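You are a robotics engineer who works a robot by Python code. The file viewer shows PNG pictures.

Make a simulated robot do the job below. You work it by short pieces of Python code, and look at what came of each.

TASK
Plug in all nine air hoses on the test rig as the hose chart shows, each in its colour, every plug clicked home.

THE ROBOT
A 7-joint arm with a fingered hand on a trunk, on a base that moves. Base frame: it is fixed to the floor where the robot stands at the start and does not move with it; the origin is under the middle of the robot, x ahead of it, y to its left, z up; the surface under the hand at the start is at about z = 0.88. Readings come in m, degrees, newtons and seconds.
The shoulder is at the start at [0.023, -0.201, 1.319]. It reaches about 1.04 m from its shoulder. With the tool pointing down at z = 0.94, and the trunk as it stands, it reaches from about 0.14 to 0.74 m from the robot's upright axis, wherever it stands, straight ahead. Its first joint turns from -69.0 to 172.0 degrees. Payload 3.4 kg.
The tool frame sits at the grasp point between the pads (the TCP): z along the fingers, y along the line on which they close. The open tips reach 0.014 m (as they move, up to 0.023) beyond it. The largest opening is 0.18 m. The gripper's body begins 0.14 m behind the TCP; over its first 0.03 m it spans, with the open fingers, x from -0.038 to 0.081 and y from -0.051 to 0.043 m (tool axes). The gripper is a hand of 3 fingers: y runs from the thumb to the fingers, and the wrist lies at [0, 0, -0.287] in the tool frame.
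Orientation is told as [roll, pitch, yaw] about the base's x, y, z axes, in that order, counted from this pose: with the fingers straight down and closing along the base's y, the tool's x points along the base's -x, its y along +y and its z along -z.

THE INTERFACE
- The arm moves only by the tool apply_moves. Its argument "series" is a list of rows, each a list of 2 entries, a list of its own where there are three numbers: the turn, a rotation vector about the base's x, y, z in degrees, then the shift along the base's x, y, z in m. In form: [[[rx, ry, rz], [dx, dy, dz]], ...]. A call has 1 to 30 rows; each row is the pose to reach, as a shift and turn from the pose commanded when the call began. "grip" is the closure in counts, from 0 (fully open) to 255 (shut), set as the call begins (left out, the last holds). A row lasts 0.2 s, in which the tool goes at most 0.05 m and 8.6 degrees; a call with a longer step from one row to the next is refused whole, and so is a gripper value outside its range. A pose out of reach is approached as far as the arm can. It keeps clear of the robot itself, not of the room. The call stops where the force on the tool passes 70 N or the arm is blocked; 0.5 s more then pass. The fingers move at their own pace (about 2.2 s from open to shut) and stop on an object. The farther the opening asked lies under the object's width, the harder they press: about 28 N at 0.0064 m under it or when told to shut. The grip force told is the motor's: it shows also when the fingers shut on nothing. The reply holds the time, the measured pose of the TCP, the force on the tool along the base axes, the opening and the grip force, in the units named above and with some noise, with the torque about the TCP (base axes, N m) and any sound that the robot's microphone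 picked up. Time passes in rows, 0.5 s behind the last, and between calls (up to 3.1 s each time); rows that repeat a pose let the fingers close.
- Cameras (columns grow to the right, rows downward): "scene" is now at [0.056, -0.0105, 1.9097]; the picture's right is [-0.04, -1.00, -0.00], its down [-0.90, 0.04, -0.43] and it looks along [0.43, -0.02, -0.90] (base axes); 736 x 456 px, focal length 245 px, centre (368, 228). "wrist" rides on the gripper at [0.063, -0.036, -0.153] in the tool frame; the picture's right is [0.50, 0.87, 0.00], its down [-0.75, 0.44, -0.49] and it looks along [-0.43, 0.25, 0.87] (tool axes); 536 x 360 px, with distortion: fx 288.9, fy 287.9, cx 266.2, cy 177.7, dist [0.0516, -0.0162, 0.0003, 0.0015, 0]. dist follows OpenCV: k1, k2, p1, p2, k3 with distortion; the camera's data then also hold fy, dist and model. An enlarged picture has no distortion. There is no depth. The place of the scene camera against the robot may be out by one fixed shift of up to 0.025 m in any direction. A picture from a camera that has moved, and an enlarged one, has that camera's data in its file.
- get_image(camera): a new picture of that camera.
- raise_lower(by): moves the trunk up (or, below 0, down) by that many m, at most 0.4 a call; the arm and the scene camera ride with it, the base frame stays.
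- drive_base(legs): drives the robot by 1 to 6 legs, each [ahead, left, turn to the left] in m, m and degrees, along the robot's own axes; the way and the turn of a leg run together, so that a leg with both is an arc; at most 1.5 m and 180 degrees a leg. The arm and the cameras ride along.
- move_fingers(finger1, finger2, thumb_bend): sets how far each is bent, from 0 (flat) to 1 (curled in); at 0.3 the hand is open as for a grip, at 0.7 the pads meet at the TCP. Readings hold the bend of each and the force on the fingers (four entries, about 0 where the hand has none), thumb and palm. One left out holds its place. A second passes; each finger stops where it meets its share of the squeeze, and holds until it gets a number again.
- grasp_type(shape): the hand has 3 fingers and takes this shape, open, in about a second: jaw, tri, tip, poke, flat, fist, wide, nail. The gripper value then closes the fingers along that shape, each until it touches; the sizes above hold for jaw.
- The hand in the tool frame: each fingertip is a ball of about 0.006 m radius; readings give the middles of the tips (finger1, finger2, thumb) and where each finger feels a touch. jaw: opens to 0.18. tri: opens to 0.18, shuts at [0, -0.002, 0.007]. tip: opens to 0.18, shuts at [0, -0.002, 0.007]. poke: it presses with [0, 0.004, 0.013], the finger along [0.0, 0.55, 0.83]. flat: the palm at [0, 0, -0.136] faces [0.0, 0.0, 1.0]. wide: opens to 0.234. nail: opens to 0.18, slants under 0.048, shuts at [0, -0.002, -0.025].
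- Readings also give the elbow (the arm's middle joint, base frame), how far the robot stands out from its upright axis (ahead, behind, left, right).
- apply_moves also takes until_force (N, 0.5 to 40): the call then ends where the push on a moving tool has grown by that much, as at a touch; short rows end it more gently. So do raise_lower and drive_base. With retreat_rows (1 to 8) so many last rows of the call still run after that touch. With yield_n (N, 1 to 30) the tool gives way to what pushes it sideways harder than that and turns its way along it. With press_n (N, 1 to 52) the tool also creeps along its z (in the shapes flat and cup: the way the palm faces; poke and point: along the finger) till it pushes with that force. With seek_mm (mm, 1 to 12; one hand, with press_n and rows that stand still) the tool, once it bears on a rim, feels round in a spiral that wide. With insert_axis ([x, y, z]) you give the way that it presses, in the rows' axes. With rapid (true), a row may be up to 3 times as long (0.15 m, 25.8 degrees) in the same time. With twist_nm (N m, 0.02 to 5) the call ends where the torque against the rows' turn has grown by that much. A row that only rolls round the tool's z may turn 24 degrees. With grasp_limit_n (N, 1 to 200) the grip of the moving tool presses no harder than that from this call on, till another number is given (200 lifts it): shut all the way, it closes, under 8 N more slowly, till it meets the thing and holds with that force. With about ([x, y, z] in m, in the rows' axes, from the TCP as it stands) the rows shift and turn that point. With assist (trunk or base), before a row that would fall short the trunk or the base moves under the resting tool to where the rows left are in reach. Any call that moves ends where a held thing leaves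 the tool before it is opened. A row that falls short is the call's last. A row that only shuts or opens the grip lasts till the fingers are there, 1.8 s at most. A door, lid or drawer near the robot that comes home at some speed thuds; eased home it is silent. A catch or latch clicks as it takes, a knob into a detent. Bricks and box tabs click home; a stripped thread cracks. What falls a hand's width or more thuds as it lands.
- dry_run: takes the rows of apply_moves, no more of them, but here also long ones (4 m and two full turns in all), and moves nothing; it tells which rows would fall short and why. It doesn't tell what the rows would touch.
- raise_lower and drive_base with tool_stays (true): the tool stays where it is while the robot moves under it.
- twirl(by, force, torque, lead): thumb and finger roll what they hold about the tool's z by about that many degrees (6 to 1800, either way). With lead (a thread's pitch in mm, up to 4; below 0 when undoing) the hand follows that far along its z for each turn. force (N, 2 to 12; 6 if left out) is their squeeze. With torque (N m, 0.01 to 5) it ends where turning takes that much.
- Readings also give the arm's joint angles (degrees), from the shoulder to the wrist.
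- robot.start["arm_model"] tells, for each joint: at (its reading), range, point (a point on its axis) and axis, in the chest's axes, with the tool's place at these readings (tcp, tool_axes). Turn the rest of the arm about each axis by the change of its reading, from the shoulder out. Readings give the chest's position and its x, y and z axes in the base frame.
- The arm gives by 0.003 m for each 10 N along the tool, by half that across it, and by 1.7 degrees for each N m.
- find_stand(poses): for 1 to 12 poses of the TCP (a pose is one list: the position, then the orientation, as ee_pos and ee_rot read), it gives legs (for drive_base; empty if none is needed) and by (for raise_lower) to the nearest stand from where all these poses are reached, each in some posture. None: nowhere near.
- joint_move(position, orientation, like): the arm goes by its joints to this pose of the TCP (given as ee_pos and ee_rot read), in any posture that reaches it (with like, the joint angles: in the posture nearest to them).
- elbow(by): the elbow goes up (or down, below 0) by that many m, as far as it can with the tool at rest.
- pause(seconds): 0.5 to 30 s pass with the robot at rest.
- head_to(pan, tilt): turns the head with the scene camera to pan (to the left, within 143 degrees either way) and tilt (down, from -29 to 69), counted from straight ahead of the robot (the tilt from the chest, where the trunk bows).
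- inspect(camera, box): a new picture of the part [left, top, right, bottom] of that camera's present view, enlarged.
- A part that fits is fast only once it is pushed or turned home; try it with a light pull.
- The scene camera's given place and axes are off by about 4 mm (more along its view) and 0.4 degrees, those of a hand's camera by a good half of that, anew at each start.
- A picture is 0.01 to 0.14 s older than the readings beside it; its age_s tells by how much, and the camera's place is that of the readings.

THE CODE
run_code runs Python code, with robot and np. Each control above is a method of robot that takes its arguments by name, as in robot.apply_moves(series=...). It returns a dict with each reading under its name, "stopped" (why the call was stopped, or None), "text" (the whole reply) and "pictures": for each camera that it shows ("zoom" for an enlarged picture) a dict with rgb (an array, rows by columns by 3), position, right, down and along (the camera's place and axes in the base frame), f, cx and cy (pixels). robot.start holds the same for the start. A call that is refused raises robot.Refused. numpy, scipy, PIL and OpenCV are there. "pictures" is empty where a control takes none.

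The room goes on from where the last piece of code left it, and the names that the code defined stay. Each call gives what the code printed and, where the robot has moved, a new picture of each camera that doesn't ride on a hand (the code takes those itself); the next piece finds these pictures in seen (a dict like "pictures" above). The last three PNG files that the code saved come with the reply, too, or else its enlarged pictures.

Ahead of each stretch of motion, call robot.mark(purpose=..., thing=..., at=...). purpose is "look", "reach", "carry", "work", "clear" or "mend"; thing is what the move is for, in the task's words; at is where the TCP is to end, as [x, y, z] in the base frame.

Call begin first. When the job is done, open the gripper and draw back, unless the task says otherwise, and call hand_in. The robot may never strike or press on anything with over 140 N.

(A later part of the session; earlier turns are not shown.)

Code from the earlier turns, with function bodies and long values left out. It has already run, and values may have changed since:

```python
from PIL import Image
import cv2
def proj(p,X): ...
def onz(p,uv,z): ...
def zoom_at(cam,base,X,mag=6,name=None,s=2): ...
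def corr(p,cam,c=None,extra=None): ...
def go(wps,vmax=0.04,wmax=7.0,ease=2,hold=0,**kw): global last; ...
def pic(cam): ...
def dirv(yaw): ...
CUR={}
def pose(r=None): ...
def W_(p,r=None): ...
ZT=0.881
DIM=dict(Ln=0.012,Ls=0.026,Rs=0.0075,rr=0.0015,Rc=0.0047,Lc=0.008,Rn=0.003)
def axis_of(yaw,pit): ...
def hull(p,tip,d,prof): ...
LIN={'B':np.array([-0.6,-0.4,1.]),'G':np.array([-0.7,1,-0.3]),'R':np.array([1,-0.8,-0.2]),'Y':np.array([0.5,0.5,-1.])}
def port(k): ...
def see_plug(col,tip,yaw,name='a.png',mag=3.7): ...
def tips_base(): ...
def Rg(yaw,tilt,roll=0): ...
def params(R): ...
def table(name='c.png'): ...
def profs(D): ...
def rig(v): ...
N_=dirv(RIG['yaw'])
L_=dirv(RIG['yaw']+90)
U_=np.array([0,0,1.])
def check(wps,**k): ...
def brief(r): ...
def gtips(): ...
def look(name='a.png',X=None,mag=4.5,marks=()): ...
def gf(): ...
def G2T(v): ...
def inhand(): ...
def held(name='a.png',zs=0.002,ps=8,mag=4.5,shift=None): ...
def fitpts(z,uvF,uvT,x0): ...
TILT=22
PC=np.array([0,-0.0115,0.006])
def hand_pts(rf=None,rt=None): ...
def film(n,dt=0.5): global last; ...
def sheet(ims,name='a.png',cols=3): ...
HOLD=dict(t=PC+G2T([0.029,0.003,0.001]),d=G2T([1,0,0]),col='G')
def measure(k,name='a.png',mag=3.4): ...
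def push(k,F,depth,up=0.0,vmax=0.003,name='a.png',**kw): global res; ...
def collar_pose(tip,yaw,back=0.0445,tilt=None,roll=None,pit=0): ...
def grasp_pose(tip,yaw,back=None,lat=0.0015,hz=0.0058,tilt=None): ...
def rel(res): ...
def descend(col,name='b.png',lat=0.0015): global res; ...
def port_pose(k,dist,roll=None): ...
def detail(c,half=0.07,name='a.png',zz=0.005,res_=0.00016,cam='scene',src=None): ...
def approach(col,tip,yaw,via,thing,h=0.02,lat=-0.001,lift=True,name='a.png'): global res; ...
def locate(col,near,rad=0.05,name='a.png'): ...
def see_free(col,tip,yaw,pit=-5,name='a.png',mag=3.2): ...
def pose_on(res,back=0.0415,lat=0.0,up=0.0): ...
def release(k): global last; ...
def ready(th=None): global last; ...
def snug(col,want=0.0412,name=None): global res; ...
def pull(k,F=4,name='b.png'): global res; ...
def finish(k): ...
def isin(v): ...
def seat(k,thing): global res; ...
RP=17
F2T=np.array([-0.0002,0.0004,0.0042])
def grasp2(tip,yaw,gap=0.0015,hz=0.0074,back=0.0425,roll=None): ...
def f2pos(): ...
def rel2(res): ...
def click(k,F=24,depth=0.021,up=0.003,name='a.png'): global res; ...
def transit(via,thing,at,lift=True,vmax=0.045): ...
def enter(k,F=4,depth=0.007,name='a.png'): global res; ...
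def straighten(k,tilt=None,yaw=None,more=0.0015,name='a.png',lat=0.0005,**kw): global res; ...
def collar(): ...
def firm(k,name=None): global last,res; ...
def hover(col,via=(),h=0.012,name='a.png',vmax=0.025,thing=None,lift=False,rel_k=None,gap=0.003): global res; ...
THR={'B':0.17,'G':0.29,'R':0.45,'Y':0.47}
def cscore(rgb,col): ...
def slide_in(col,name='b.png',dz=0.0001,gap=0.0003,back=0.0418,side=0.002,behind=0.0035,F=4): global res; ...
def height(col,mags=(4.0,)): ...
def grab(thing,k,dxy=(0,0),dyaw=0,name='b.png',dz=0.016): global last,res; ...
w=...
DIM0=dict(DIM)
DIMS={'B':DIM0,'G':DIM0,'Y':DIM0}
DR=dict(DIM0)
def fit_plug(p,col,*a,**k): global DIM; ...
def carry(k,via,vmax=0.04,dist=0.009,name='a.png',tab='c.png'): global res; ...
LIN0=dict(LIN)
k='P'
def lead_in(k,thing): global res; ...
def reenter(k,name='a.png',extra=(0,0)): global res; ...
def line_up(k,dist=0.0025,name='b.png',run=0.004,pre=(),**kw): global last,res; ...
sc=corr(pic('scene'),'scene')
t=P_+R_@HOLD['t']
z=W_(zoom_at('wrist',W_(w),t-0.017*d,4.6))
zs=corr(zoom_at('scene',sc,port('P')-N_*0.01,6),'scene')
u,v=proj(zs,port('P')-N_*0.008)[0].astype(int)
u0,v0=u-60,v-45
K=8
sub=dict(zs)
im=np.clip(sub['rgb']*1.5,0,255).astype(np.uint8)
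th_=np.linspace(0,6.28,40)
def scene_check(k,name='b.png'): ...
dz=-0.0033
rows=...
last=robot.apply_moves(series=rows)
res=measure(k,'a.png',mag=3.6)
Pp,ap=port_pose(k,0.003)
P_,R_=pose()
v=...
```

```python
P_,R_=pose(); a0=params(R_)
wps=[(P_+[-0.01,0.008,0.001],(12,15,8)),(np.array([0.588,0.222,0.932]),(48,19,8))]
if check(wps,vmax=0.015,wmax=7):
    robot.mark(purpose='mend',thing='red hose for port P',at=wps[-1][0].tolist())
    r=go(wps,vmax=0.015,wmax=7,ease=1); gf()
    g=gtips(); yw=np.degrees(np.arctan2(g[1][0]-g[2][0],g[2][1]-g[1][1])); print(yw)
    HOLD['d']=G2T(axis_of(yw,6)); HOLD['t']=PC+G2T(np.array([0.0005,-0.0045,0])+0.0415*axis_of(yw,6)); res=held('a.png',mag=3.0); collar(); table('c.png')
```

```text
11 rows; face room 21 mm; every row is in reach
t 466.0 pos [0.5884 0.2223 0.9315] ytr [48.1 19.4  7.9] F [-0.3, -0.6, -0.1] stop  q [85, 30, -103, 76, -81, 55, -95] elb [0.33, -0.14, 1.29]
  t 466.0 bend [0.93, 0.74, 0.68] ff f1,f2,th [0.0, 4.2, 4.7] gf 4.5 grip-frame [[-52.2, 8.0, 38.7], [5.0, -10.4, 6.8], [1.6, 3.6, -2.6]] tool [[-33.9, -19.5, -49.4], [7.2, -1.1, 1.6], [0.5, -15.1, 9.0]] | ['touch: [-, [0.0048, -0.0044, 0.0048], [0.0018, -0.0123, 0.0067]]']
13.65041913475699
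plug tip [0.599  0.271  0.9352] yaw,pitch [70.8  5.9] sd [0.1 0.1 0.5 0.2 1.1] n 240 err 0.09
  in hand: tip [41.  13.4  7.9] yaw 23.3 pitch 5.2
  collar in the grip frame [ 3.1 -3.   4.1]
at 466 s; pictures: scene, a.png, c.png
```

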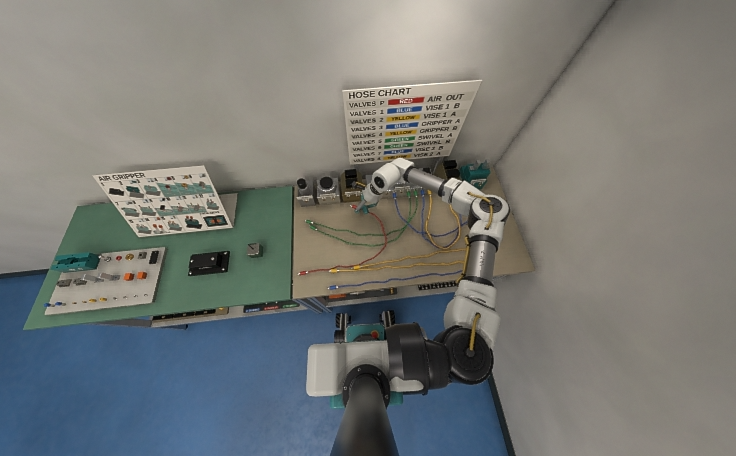

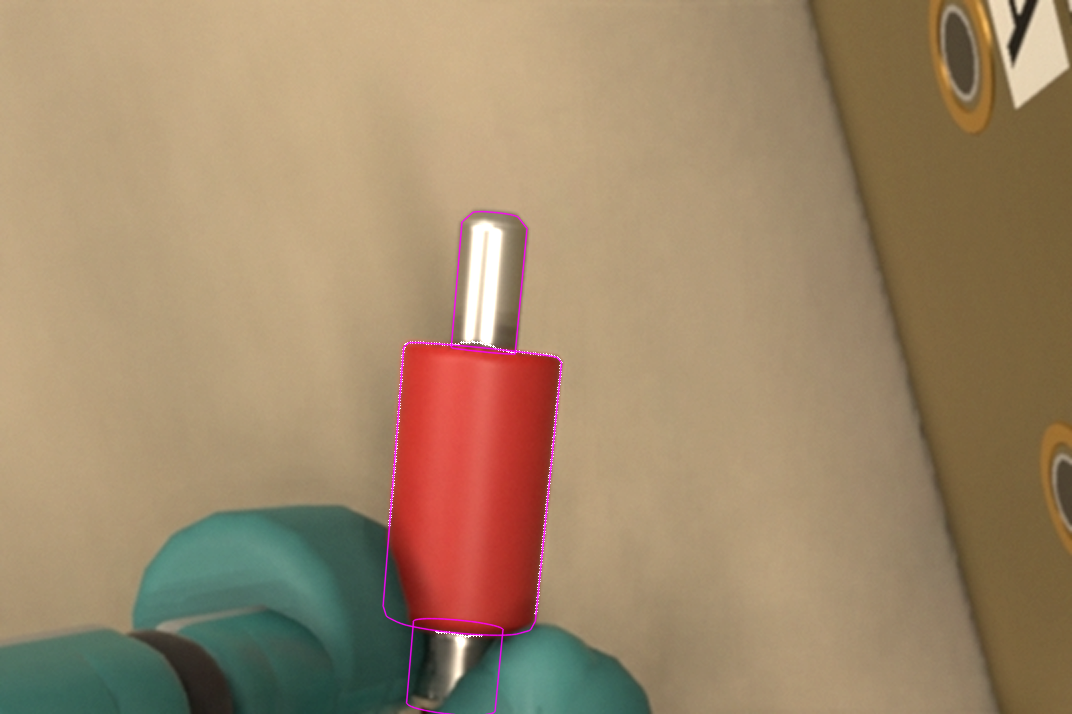

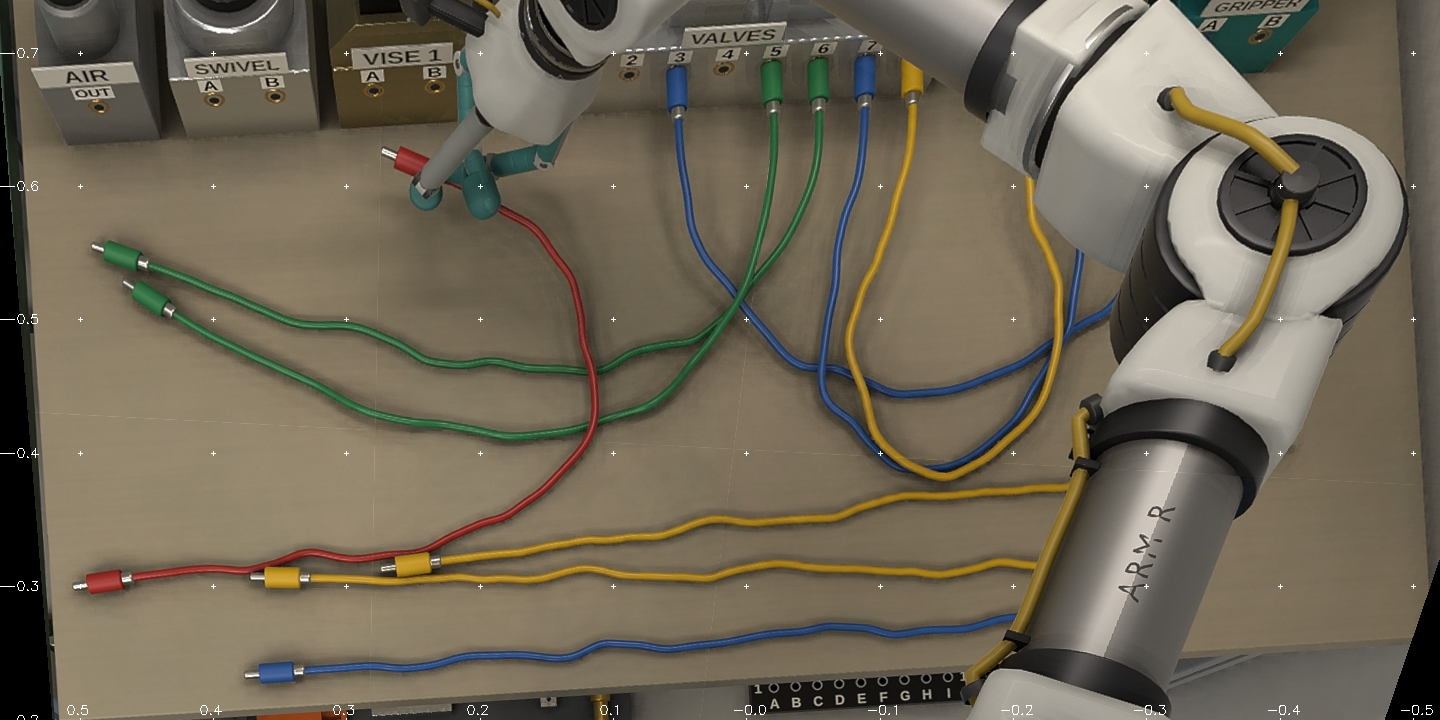

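```python
P_,R_=pose(); c=HOLD['t']-0.0415*HOLD['d']; a=(-4,19,RP)
C=np.array([0.572,0.172,ZT+0.011]); Pq=C-Rg(*a)@c
wps=[(Pq+[0.004,0.012,0.022],(10,19,14)),(Pq+[0,0,0.006],a),(Pq,a)]
if check(wps,vmax=0.014,wmax=7):
    robot.mark(purpose='mend',thing='red plug for port P',at=Pq.tolist())
    r=go(wps,vmax=0.014,wmax=7,ease=2,hold=1); gf(); print('tips',((tips_base()[1:,2]-ZT)*1e3).round(1)); res=held('b.png',mag=3.0); collar()
    if res[0][2]<ZT+0.02:
        last=robot.move_fingers(thumb_bend=0.61); gf(); res=see_plug('R',res[0],res[1],name='a.png',mag=2.8); rel(res); rel2(res)
```

```text
11 rows; face room 22 mm; every row is in reach
t 468.7 pos [0.5646 0.1639 0.8916] ytr [-4.3 18.4 16.8] F [0.2, 0.7, -0.2] stop  q [87, 39, -110, 93, -105, 46, -22] elb [0.3, -0.19, 1.3]
  t 468.7 bend [0.93, 0.75, 0.68] ff f1,f2,th [0.1, 4.7, 4.7] gf 4.3 grip-frame [[-52.2, 8.0, 38.7], [6.8, -9.7, 8.8], [1.5, 2.8, -2.1]] tool [[-33.9, -19.5, -49.4], [9.6, -1.8, 0.4], [0.6, -14.3, 8.5]] | ['touch: [-, [0.0067, -0.0043, 0.0038], [0.0028, -0.0129, 0.0069]]']
tips [13.7  7.2]
plug tip [0.609  0.1908 0.8935] yaw,pitch [25.6  3.6] sd [0.1 0.1 0.6 0.2 1.1] n 242 err 0.14
  in hand: tip [40.4 18.   1.4] yaw 29.7 pitch -1.7
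  collar in the grip frame [ 4.3 -2.6  2.6]
  t 470.1 bend [0.93, 0.72, 0.6] ff f1,f2,th [0.1, 0.1, 0.3] gf 0.5 grip-frame [[-52.2, 8.0, 38.7], [0.8, -12.4, 2.8], [0.8, 18.1, -1.5]] tool [[-33.9, -19.5, -49.4], [1.8, 0.9, 3.7], [0.2, -29.6, 7.7]] | []
plug tip [0.6027 0.2031 0.8877] yaw,pitch [36.8 -1. ] sd [0.1 0.1 0.4 0.2 0.6] n 220 err 0.25
  in hand: tip [33.4 27.6 -8. ] yaw 39.3 pitch -9.1
  vs finger2: tip ahead 52.4, axis left 9.0 (10.3 = touch), collar above 0.5; f2 height 6.5
at 470 s; pictures: scene, b.png, a.png
```

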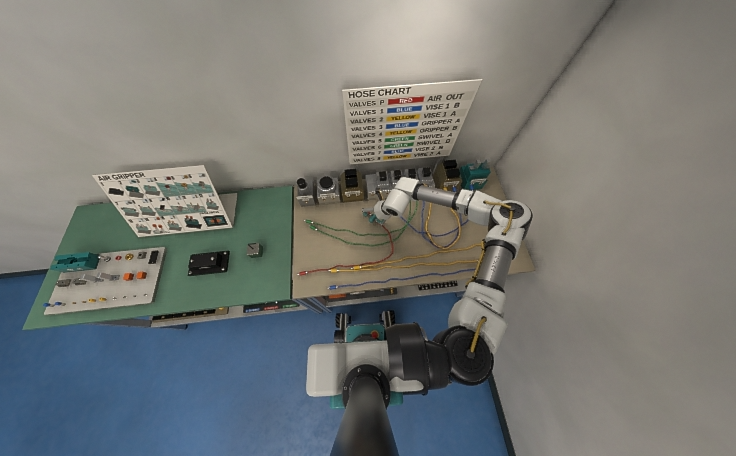

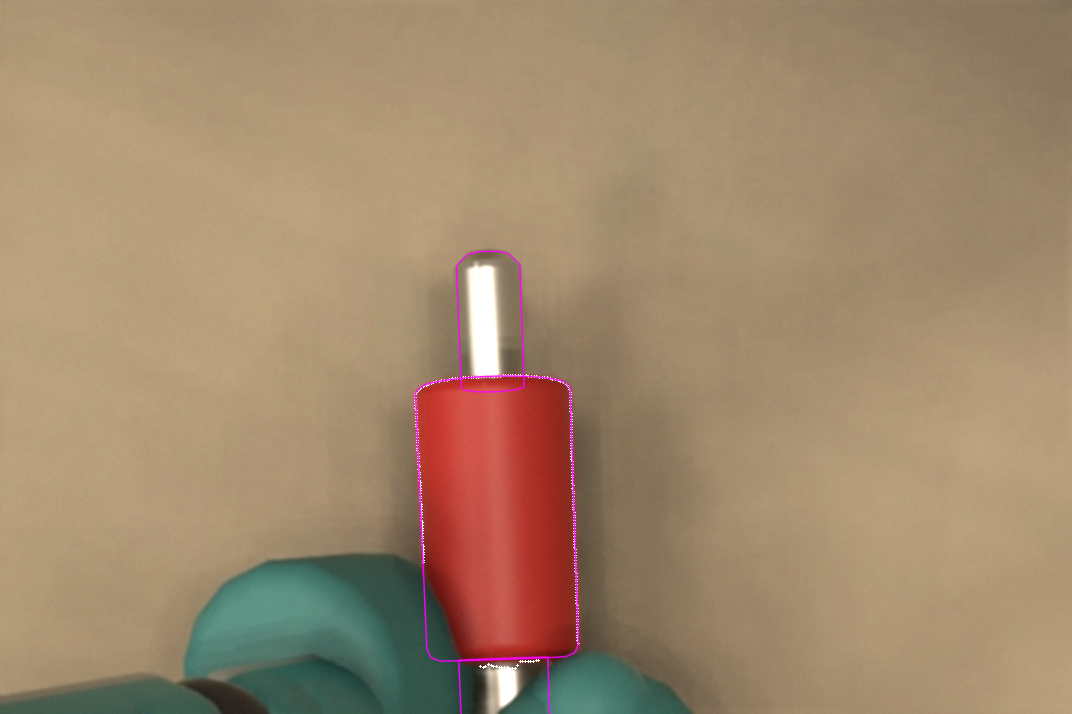

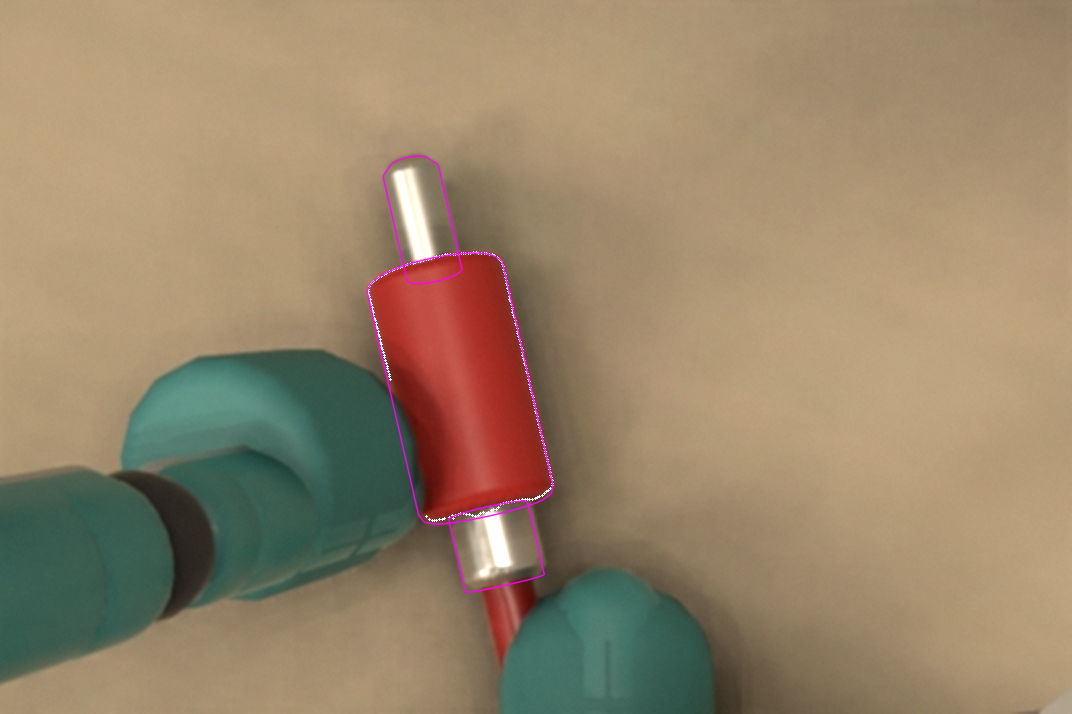

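```python
PT=25
def grasp2(tip,yaw,gap=0.0015,hz=0.0074,back=0.0425,roll=None):
    a=(yaw,PT,RP if roll is None else roll); F=np.array(tip)-back*dirv(yaw)-(0.0103+gap)*dirv(yaw+90); F[2]=ZT+hz
    return F-Rg(*a)@F2T,a
P_,R_=pose(); a0=params(R_); G,a=grasp2(res[0],res[1],gap=0.003,hz=0.0155,back=0.047)
wps=[(P_+[-0.001,-0.002,0.008],(a0[0]+4,a0[1]+1,a0[2])),(G,a)]
if check(wps,vmax=0.006,wmax=7):
    r=go(wps,vmax=0.006,wmax=7,ease=1,grasp_limit_n=16); gf(); res=see_plug('R',res[0],res[1],name='a.png',mag=2.8); rel2(res)
    for mag in (2.8,4.5):
        z=W_(zoom_at('wrist',W_(w),res[0]-0.024*dirv(res[1]),mag))
        for nm,l in (('bg',LIN0['R']),('fg',np.array([0.26,-0.5,-0.5]))):
            LIN['R']=l; DIMS['R']=DIM0; print(mag,nm,end=' '); fit_plug(z,'R',res[0],res[1],pit=-0.7,zs=0.004,ps=8,marg=0.006,back=0.025)
    DIMS['R']=DR
```

```text
9 rows; face room 44 mm; every row is in reach
t 472.6 pos [0.5715 0.1637 0.8999] ytr [37.  25.2 17.3] F [0.6, -0.1, -0.3] stop  q [79, 43, -102, 82, -76, 44, -93] elb [0.28, -0.21, 1.26]
  t 472.6 bend [0.93, 0.72, 0.61] ff f1,f2,th [0.1, 0.0, 0.1] gf 0.1 grip-frame [[-52.2, 8.0, 38.7], [-1.4, -11.4, 1.5], [0.6, 15.9, -1.7]] tool [[-33.9, -19.5, -49.4], [-0.7, -0.1, 4.1], [-0.1, -27.4, 7.8]] | []
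plug tip [0.6027 0.2031 0.8883] yaw,pitch [36.8 -1. ] sd [0.  0.  0.5 0.  0.7] n 0 err nan
  vs finger2: tip ahead 46.9, axis left 12.1 (10.3 = touch), collar above -7.5; f2 height 15.1
2.8 bg plug tip [0.6027 0.2031 0.8883] yaw,pitch [36.8 -0.7] sd [0.  0.  5.3 0.  8. ] n 0 err nan
2.8 fg plug tip [0.6027 0.2031 0.8883] yaw,pitch [36.8 -0.7] sd [0.  0.  5.3 0.  8. ] n 0 err nan
4.5 bg plug tip [0.6027 0.2031 0.8883] yaw,pitch [36.8 -0.7] sd [0.  0.  5.3 0.  8. ] n 0 err nan
4.5 fg plug tip [0.6027 0.2031 0.8883] yaw,pitch [36.8 -0.7] sd [0.  0.  5.3 0.  8. ] n 0 err nan
at 473 s; pictures: scene, a.png
```

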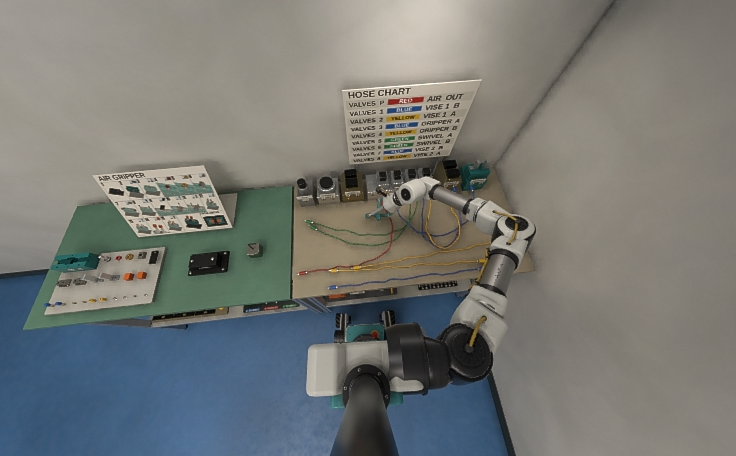

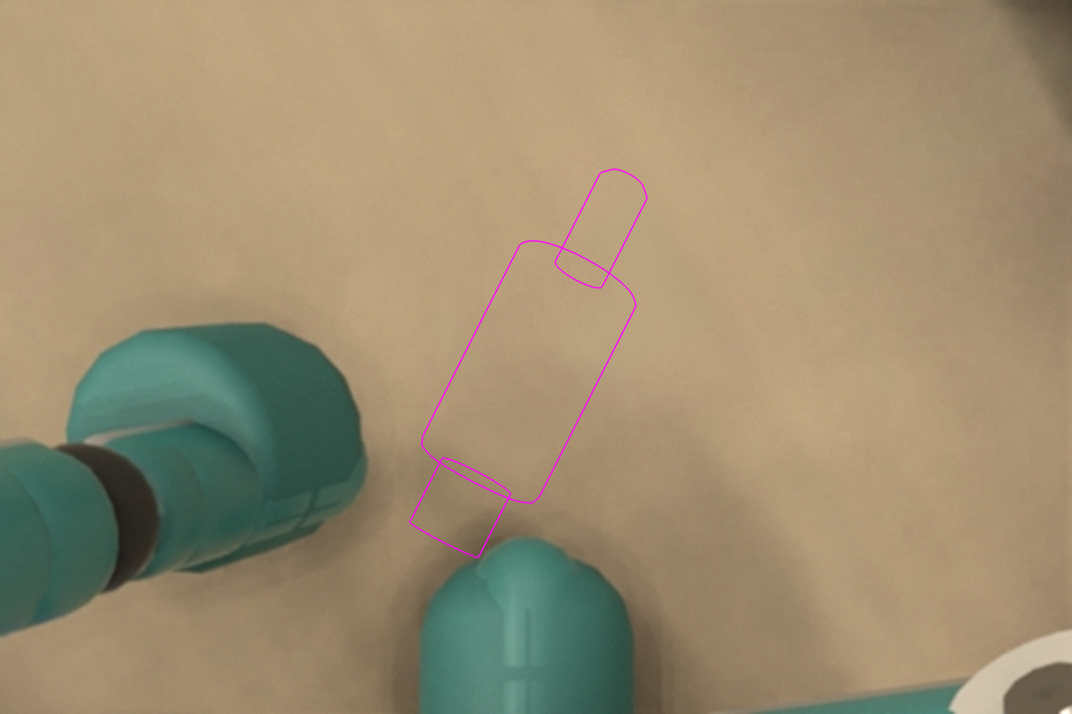

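```python
w=pic('wrist'); Image.fromarray(cv2.resize(w['rgb'],None,fx=2,fy=2,interpolation=cv2.INTER_CUBIC)).save('a.png'); table('c.png')
```

```text
at 473 s; pictures: a.png, c.png
```

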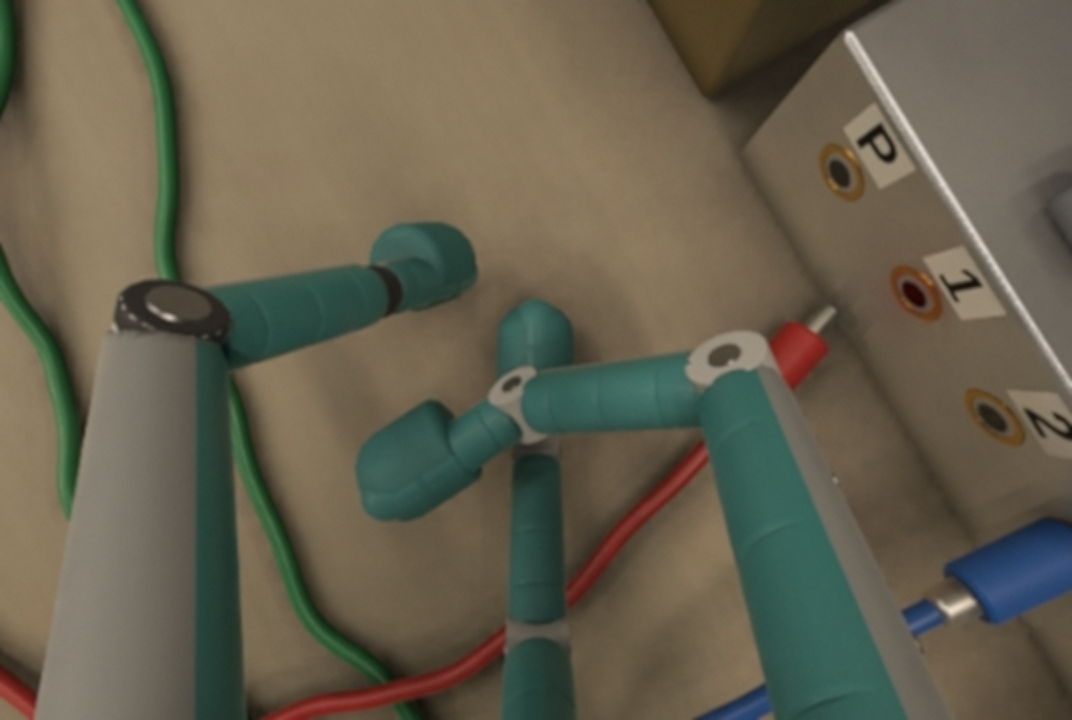

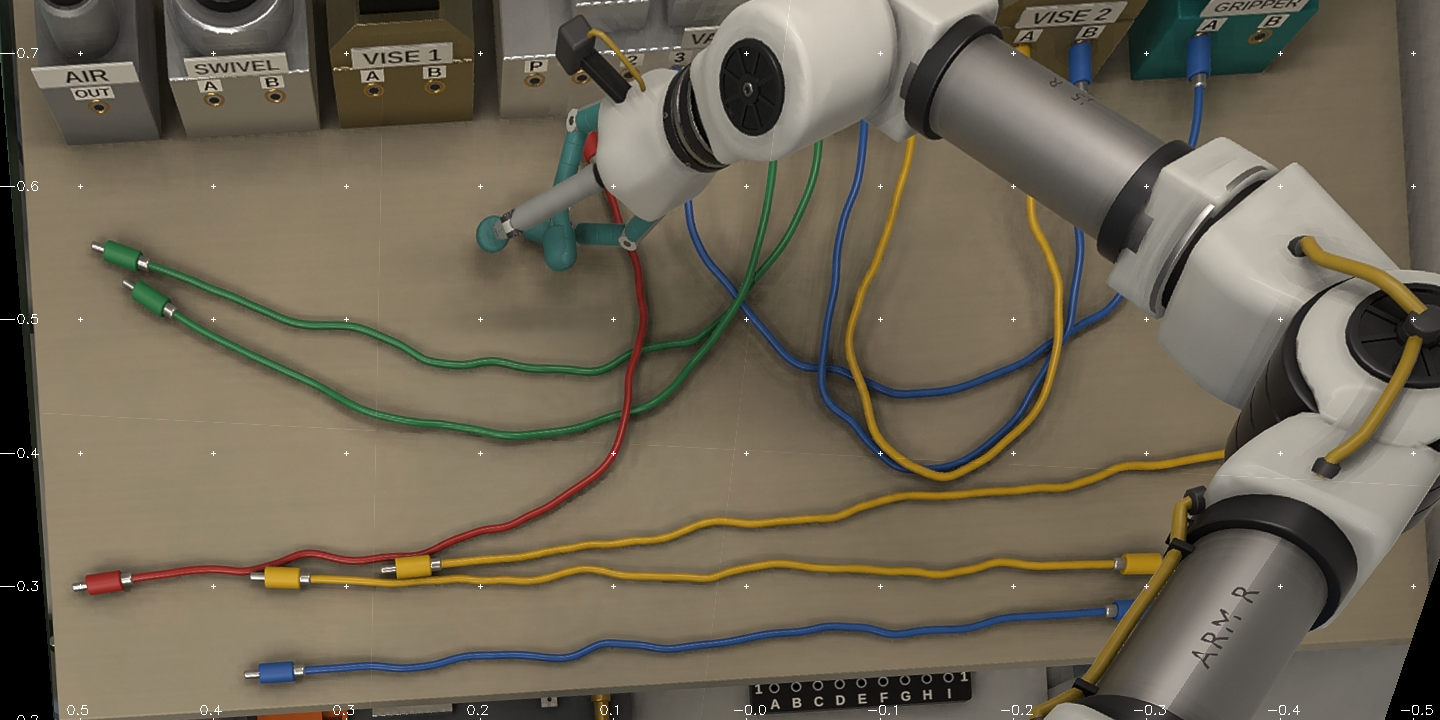

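```python
w0=W_(w); t0=onz(w0,(834/2,308/2),ZT+0.0074); t1=onz(w0,(705/2,452/2),ZT+0.005); d=t0-t1; y0=np.degrees(np.arctan2(d[1],d[0])); print(t0,y0)
res=(t0,y0,0); P_,R_=pose(); G,a=grasp2(t0,y0,gap=0.003,hz=0.022,back=0.048)
wps=[((P_+G)/2+[-0.006,0.003,0.008],((37+y0)/2,PT,RP)),(G,a)]
if check(wps+[grasp2(t0,y0)],vmax=0.02):
    robot.mark(purpose='mend',thing='red plug for port P',at=grasp2(t0,y0)[0].tolist())
    r=go(wps,vmax=0.02,hold=1); gf(); res=see_plug('R',res[0],res[1],name='a.png',mag=2.8); rel2(res)
    for mag in (2.8,4.5):
        z=W_(zoom_at('wrist',W_(w),res[0]-0.024*dirv(res[1]),mag))
        for nm,l in (('bg',LIN0['R']),('fg',np.array([0.26,-0.5,-0.5]))):
            LIN['R']=l; DIMS['R']=DIM0; print(mag,nm,end=' '); fit_plug(z,'R',res[0],res[1],pit=-0.7,zs=0.004,ps=8,marg=0.006,back=0.025)
    DIMS['R']=DR
```

```text
[0.65384981 0.12835086 0.8884    ] 23.386527736526904
7 rows; face room 10 mm; every row is in reach
t 475.0 pos [0.6143 0.0948 0.9078] ytr [23.4 25.2 16.9] F [-1.0, 1.2, -0.5] stop  q [80, 47, -103, 79, -78, 41, -85] elb [0.27, -0.23, 1.28]
  t 475.0 bend [0.93, 0.72, 0.61] ff f1,f2,th [0.0, 0.0, 0.1] gf 0.0 grip-frame [[-52.2, 8.0, 38.7], [-1.2, -10.8, 2.0], [0.6, 15.9, -1.7]] tool [[-33.9, -19.5, -49.4], [-0.4, -0.7, 3.7], [-0.1, -27.4, 7.8]] | []
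plug tip [0.6554 0.1279 0.8878] yaw,pitch [22.8 -0.7] sd [0.1 0.1 0.4 0.3 0.6] n 303 err 0.45
  vs finger2: tip ahead 49.1, axis left 13.8 (10.3 = touch), collar above -15.9; f2 height 23.0
2.8 bg plug tip [0.6556 0.128  0.8876] yaw,pitch [22.6  0.4] sd [0.1 0.1 0.5 0.2 1. ] n 304 err 0.08
2.8 fg plug tip [0.6559 0.1284 0.8855] yaw,pitch [22.5  0.1] sd [0.1 0.2 0.8 0.3 1.3] n 304 err 0.18
4.5 bg plug tip [0.6554 0.1277 0.8884] yaw,pitch [22.7 -0.5] sd [0.1 0.1 0.3 0.1 0.6] n 245 err 0.13
4.5 fg plug tip [0.6558 0.1282 0.886 ] yaw,pitch [22.6 -0.3] sd [0.1 0.1 0.6 0.2 1. ] n 245 err 0.22
at 475 s; pictures: scene, a.png
```

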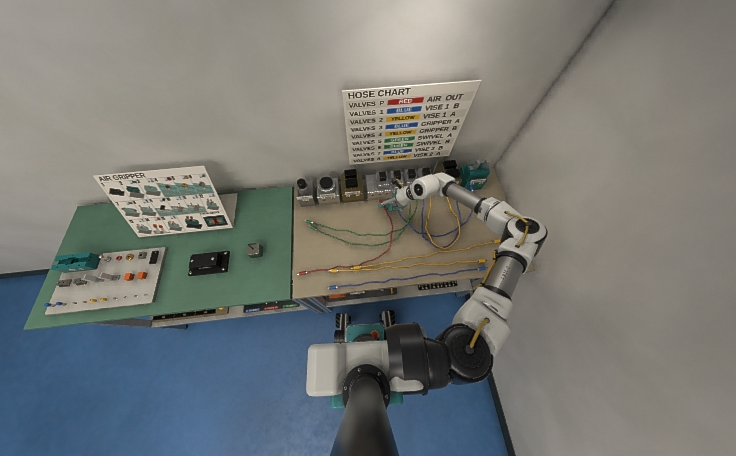

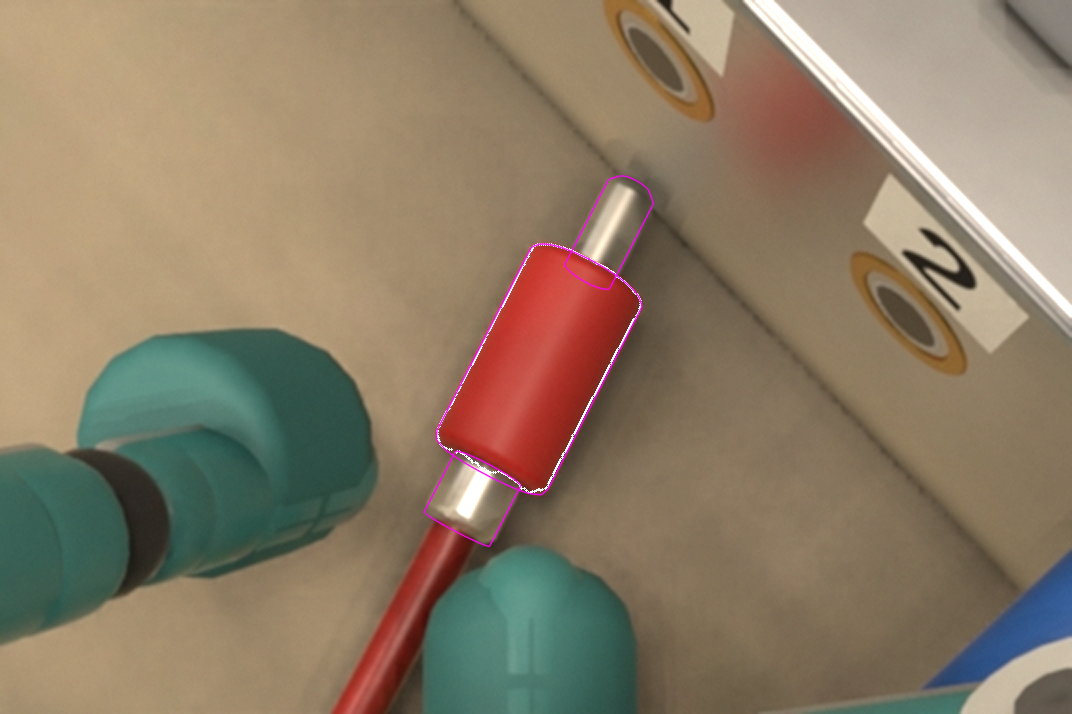

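```python
DIMS['R']=DIM0; LIN['R']=LIN0['R']; THR['R']=0.45
def slide_in(col,name='b.png',hz=0.0058,gap=0.0003,back=0.0418,side=0.002,behind=0.0035,F=3.5):
    global res
    G1,a=grasp2(res[0],res[1],gap=gap+side,hz=hz+0.004,back=back+behind); G,a=grasp2(res[0],res[1],gap=gap,hz=hz,back=back)
    r=go([(G1,a),(G,a)],vmax=0.004,wmax=4,ease=0,hold=1,until_force=F); gf()
    res=see_plug(col,res[0],res[1],name=name,mag=3.0); rel(res); rel2(res)
    v=res[0]-f2pos(); P_,R_=pose()
    return 0.0405<v@dirv(res[1])<0.0436 and 0.008<v@dirv(res[1]+90)<0.0135 and 0.0055<f2pos()[2]-ZT<0.0080 and abs((res[1]-params(R_)[0]+180)%360-180)<7
res=see_plug('R',res[0],res[1],name=None,mag=2.8)
print(slide_in('R',back=0.0424))
```

```text
plug tip [0.6554 0.1279 0.8878] yaw,pitch [22.7 -0.9] sd [0.1 0.1 0.3 0.2 0.6] n 300 err 0.11
t 476.6 pos [0.6189 0.0981 0.8905] ytr [22.6 25.  16.9] F [-1.6, 0.1, 1.8] stop  q [79, 45, -103, 77, -78, 40, -85] elb [0.27, -0.22, 1.27]
  t 476.6 bend [0.93, 0.72, 0.61] ff f1,f2,th [0.0, 0.1, 0.0] gf 0.1 grip-frame [[-52.2, 8.0, 38.7], [-1.2, -10.8, 2.0], [0.6, 15.9, -1.7]] tool [[-33.9, -19.5, -49.4], [-0.4, -0.7, 3.7], [-0.1, -27.4, 7.8]] | []
plug tip [0.6549 0.1268 0.8879] yaw,pitch [22.4 -0.8] sd [0.1 0.1 0.3 0.2 0.6] n 266 err 0.08
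  in hand: tip [41.7 -0.2 -2.9] yaw -0.4 pitch -3.7
  vs finger2: tip ahead 42.7, axis left 12.0 (10.3 = touch), collar above 1.6; f2 height 5.7
True
at 477 s; pictures: scene, b.png
```

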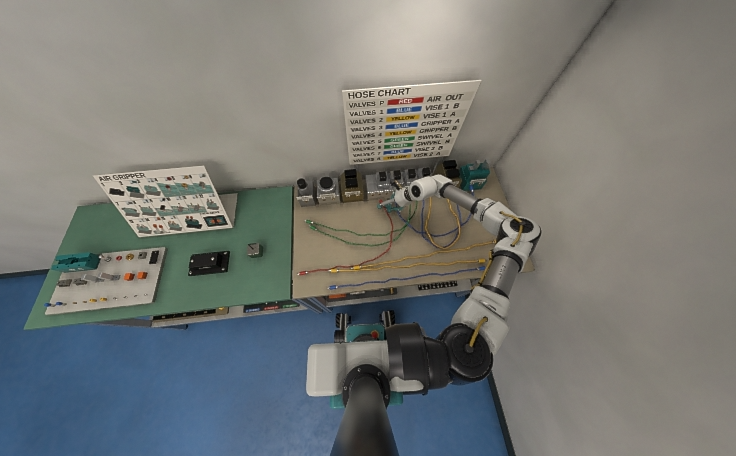

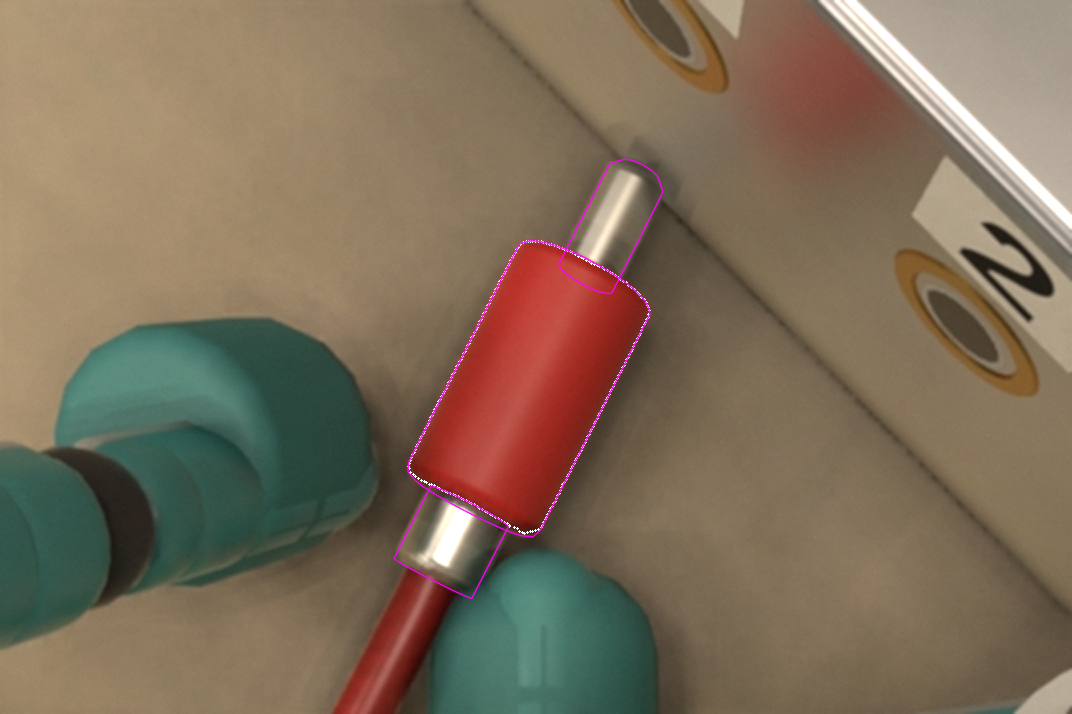

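```python
def grab(thing,k,dxy=(0,0),dyaw=0,name='b.png',dz=0.016):
    global last,res
    last=robot.move_fingers(thumb_bend=0.72); gf()
    P_,R_=pose(); a=params(R_)
    robot.mark(purpose='carry',thing=thing,at=(port(k)-N_*0.05).tolist())
    r=go([(P_+[dxy[0],dxy[1],dz],(a[0]+dyaw,a[1],a[2]-3))],vmax=0.007,ease=1); gf()
    HOLD['d']=G2T(axis_of(-5,-1)); HOLD['t']=PC+G2T(np.array([0.0007,-0.0045,0])+0.0415*axis_of(-5,-1)); res=held(name,mag=3.0); c=collar()
    d=Rg(0,TILT,0)@HOLD['d']
    return last['finger forces'][1]>3 and last['finger forces'][4]>3 and not r['stopped'] and c[0]<0.0024 and -0.0024<c[2]<0.0035 and abs(d[1])<0.22
ok=grab('red plug for port P','P',(-0.012,0.006),-3,dz=0.018); print(ok)
if ok:
    CUR['shift']=np.zeros(3); Pp,ap=port_pose('P',0.010); print(Pp,ap)
    wps=[(Pp-N_*0.010+L_*0.002+U_*0.001,(ap[0]+1,ap[1],ap[2])),(Pp,ap)]
    if check(wps,vmax=0.014,wmax=5):
        r=go(wps,vmax=0.014,wmax=5,hold=1); gf(); res=measure('P','a.png',mag=2.8); collar(); scene_check('P','c.png')
```

```text
t 477.7 bend [0.93, 0.72, 0.67] ff f1,f2,th [0.0, 3.2, 5.7] gf 4.7 grip-frame [[-52.2, 8.0, 38.7], [-1.3, -13.9, 1.8], [0.9, 4.2, -2.9]] tool [[-33.9, -19.5, -49.4], [-0.5, 2.4, 3.9], [-0.2, -15.7, 9.0]] | ['touch: [-, [-0.0016, -0.0019, 0.0057], [0.003, -0.0123, 0.0105]]']
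t 479.3 pos [0.6066 0.1039 0.908 ] ytr [19.6 24.8 13.9] F [-0.1, 0.9, -1.1] stop  q [84, 46, -107, 84, -87, 41, -70] elb [0.28, -0.23, 1.29]
  t 479.3 bend [0.93, 0.72, 0.68] ff f1,f2,th [0.1, 3.3, 3.4] gf 3.5 grip-frame [[-52.2, 8.0, 38.7], [-1.3, -13.9, 1.8], [0.5, 3.4, -3.0]] tool [[-33.9, -19.5, -49.4], [-0.5, 2.4, 3.9], [-0.7, -14.9, 9.0]] | ['touch: [-, [-0.0011, -0.002, 0.0069], [0.0005, -0.0104, 0.008]]']
plug tip [0.6468 0.1258 0.9004] yaw,pitch [18.5 -3.9] sd [0.1 0.1 0.3 0.2 1. ] n 225 err 0.09
  in hand: tip [42.5 -6.4 -5.7] yaw -2.0 pitch -6.3
  collar in the grip frame [ 1.3 -4.9 -1.1]
True
[0.59938173 0.15075615 0.93147593] (np.float64(5.596326916206357), 28.617359745836076, 8)
7 rows; face room 28 mm; every row is in reach
t 481.2 pos [0.5994 0.1545 0.931 ] ytr [ 5.9 28.6  8.1] F [-0.9, -0.1, -1.0] stop  q [91, 37, -110, 95, -115, 49, -24] elb [0.31, -0.18, 1.33]
  t 481.2 bend [0.93, 0.72, 0.68] ff f1,f2,th [0.0, 3.4, 3.7] gf 3.6 grip-frame [[-52.2, 8.0, 38.7], [0.7, -13.6, 1.7], [0.5, 3.4, -3.0]] tool [[-33.9, -19.5, -49.4], [1.3, 2.1, 4.7], [-0.7, -14.9, 9.0]] | ['touch: [-, [0.0006, -0.0018, 0.0066], [0.0008, -0.0115, 0.0104]]']
  rings ['P', '1'] camera shift [0.6 0.4 0.2] res [-0.2 -0.1  0.4  0.2]
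plug tip [0.645  0.1672 0.9279] yaw,pitch [6.3 4.4] sd [0.1 0.1 0.5 0.2 1.2] n 212 err 0.16
  in hand: tip [43.  -4.4 -4.1] yaw 1.0 pitch -2.4
  => to port (fwd,left,up) [ 9.  -6.1 -1.7] yaw err 2.8 pitch 4.4
  collar in the grip frame [ 1.6 -5.2 -2.3]
at 481 s; pictures: scene, b.png, a.png, c.png
```

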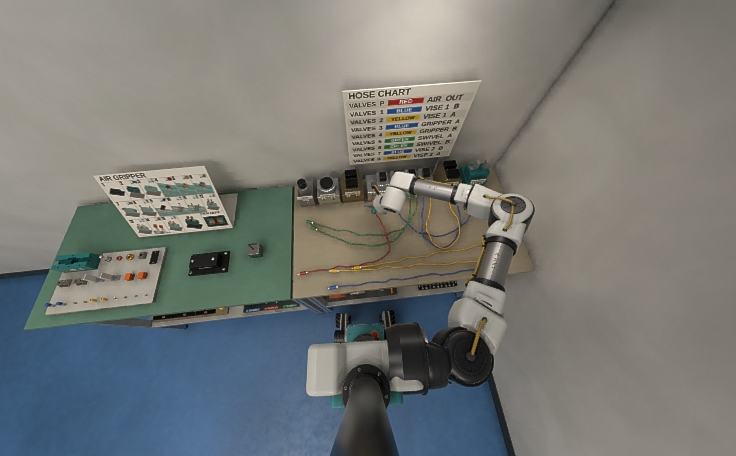

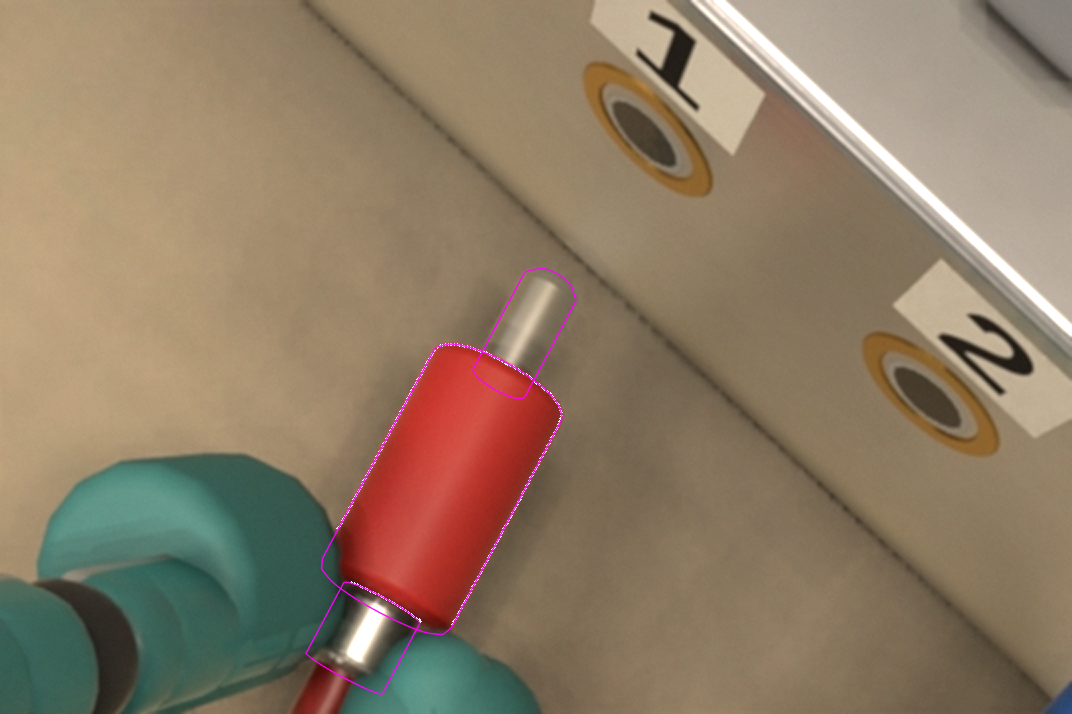

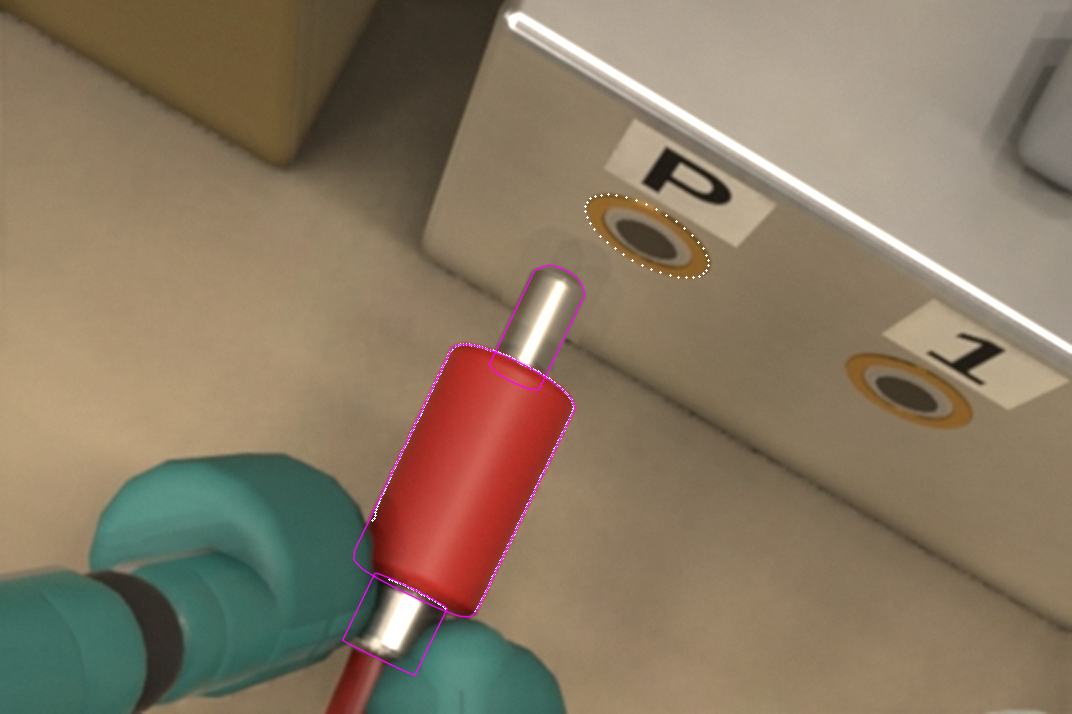

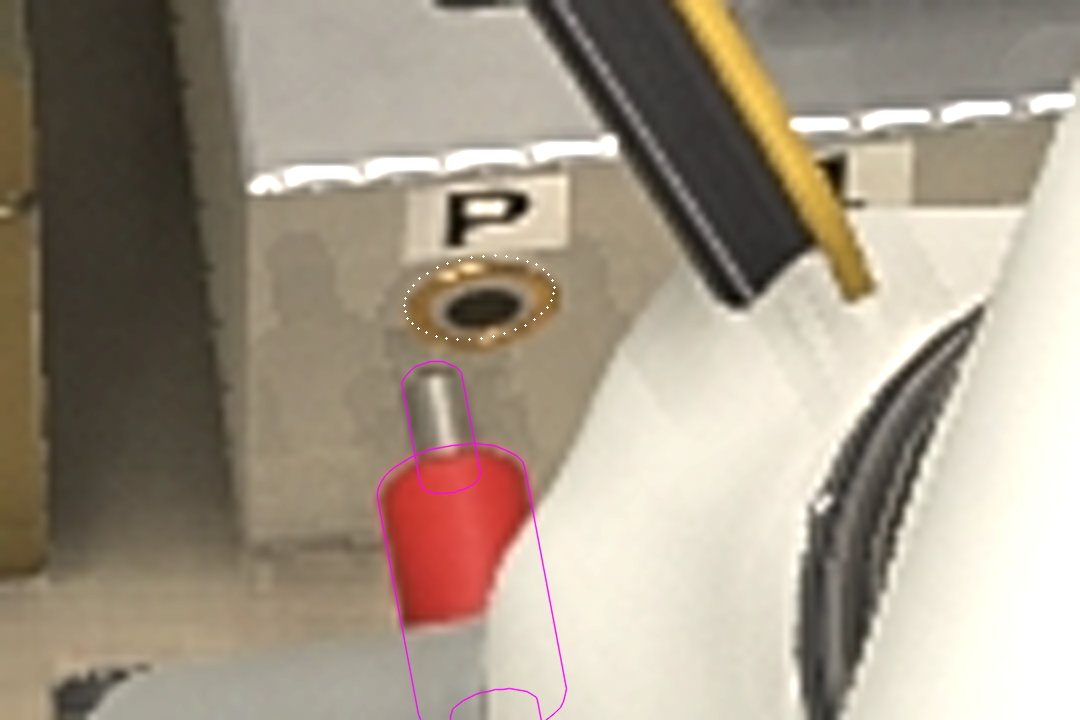

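```python
k='P'; robot.mark(purpose='work',thing='red plug into port P',at=(port_pose(k,-0.012)[0]).tolist())
v=line_up(k,0.0028,name='a.png',run=0.0035); collar(); scene_check(k,'b.png')
```

```text
t 482.3 pos [0.6066 0.1496 0.9345] ytr [ 2.5 24.4  7.7] F [0.2, 0.5, -0.1] stop  q [93, 35, -111, 90, -107, 51, -27] elb [0.32, -0.17, 1.33]
  t 482.3 bend [0.93, 0.72, 0.68] ff f1,f2,th [0.0, 3.3, 3.8] gf 4.3 grip-frame [[-52.2, 8.0, 38.7], [0.7, -13.6, 1.7], [0.5, 3.4, -3.0]] tool [[-33.9, -19.5, -49.4], [1.3, 2.1, 4.7], [-0.7, -14.9, 9.0]] | ['touch: [-, [0.0016, -0.0018, 0.0074], [0.0008, -0.011, 0.0095]]']
  rings ['P', '1'] camera shift [1.2 1.  0. ] res [-0.  -0.1 -0.   0. ]
plug tip [0.653  0.1608 0.9292] yaw,pitch [3.7 2.2] sd [0.1 0.1 0.6 0.2 1.2] n 213 err 0.16
  in hand: tip [43.1 -4.2 -2.7] yaw 1.5 pitch -0.4
  => to port (fwd,left,up) [ 1.5  0.8 -3. ] yaw err 0.1 pitch 2.2
  collar in the grip frame [ 1.6 -5.2 -2.4]
at 482 s; pictures: scene, a.png, b.png
```

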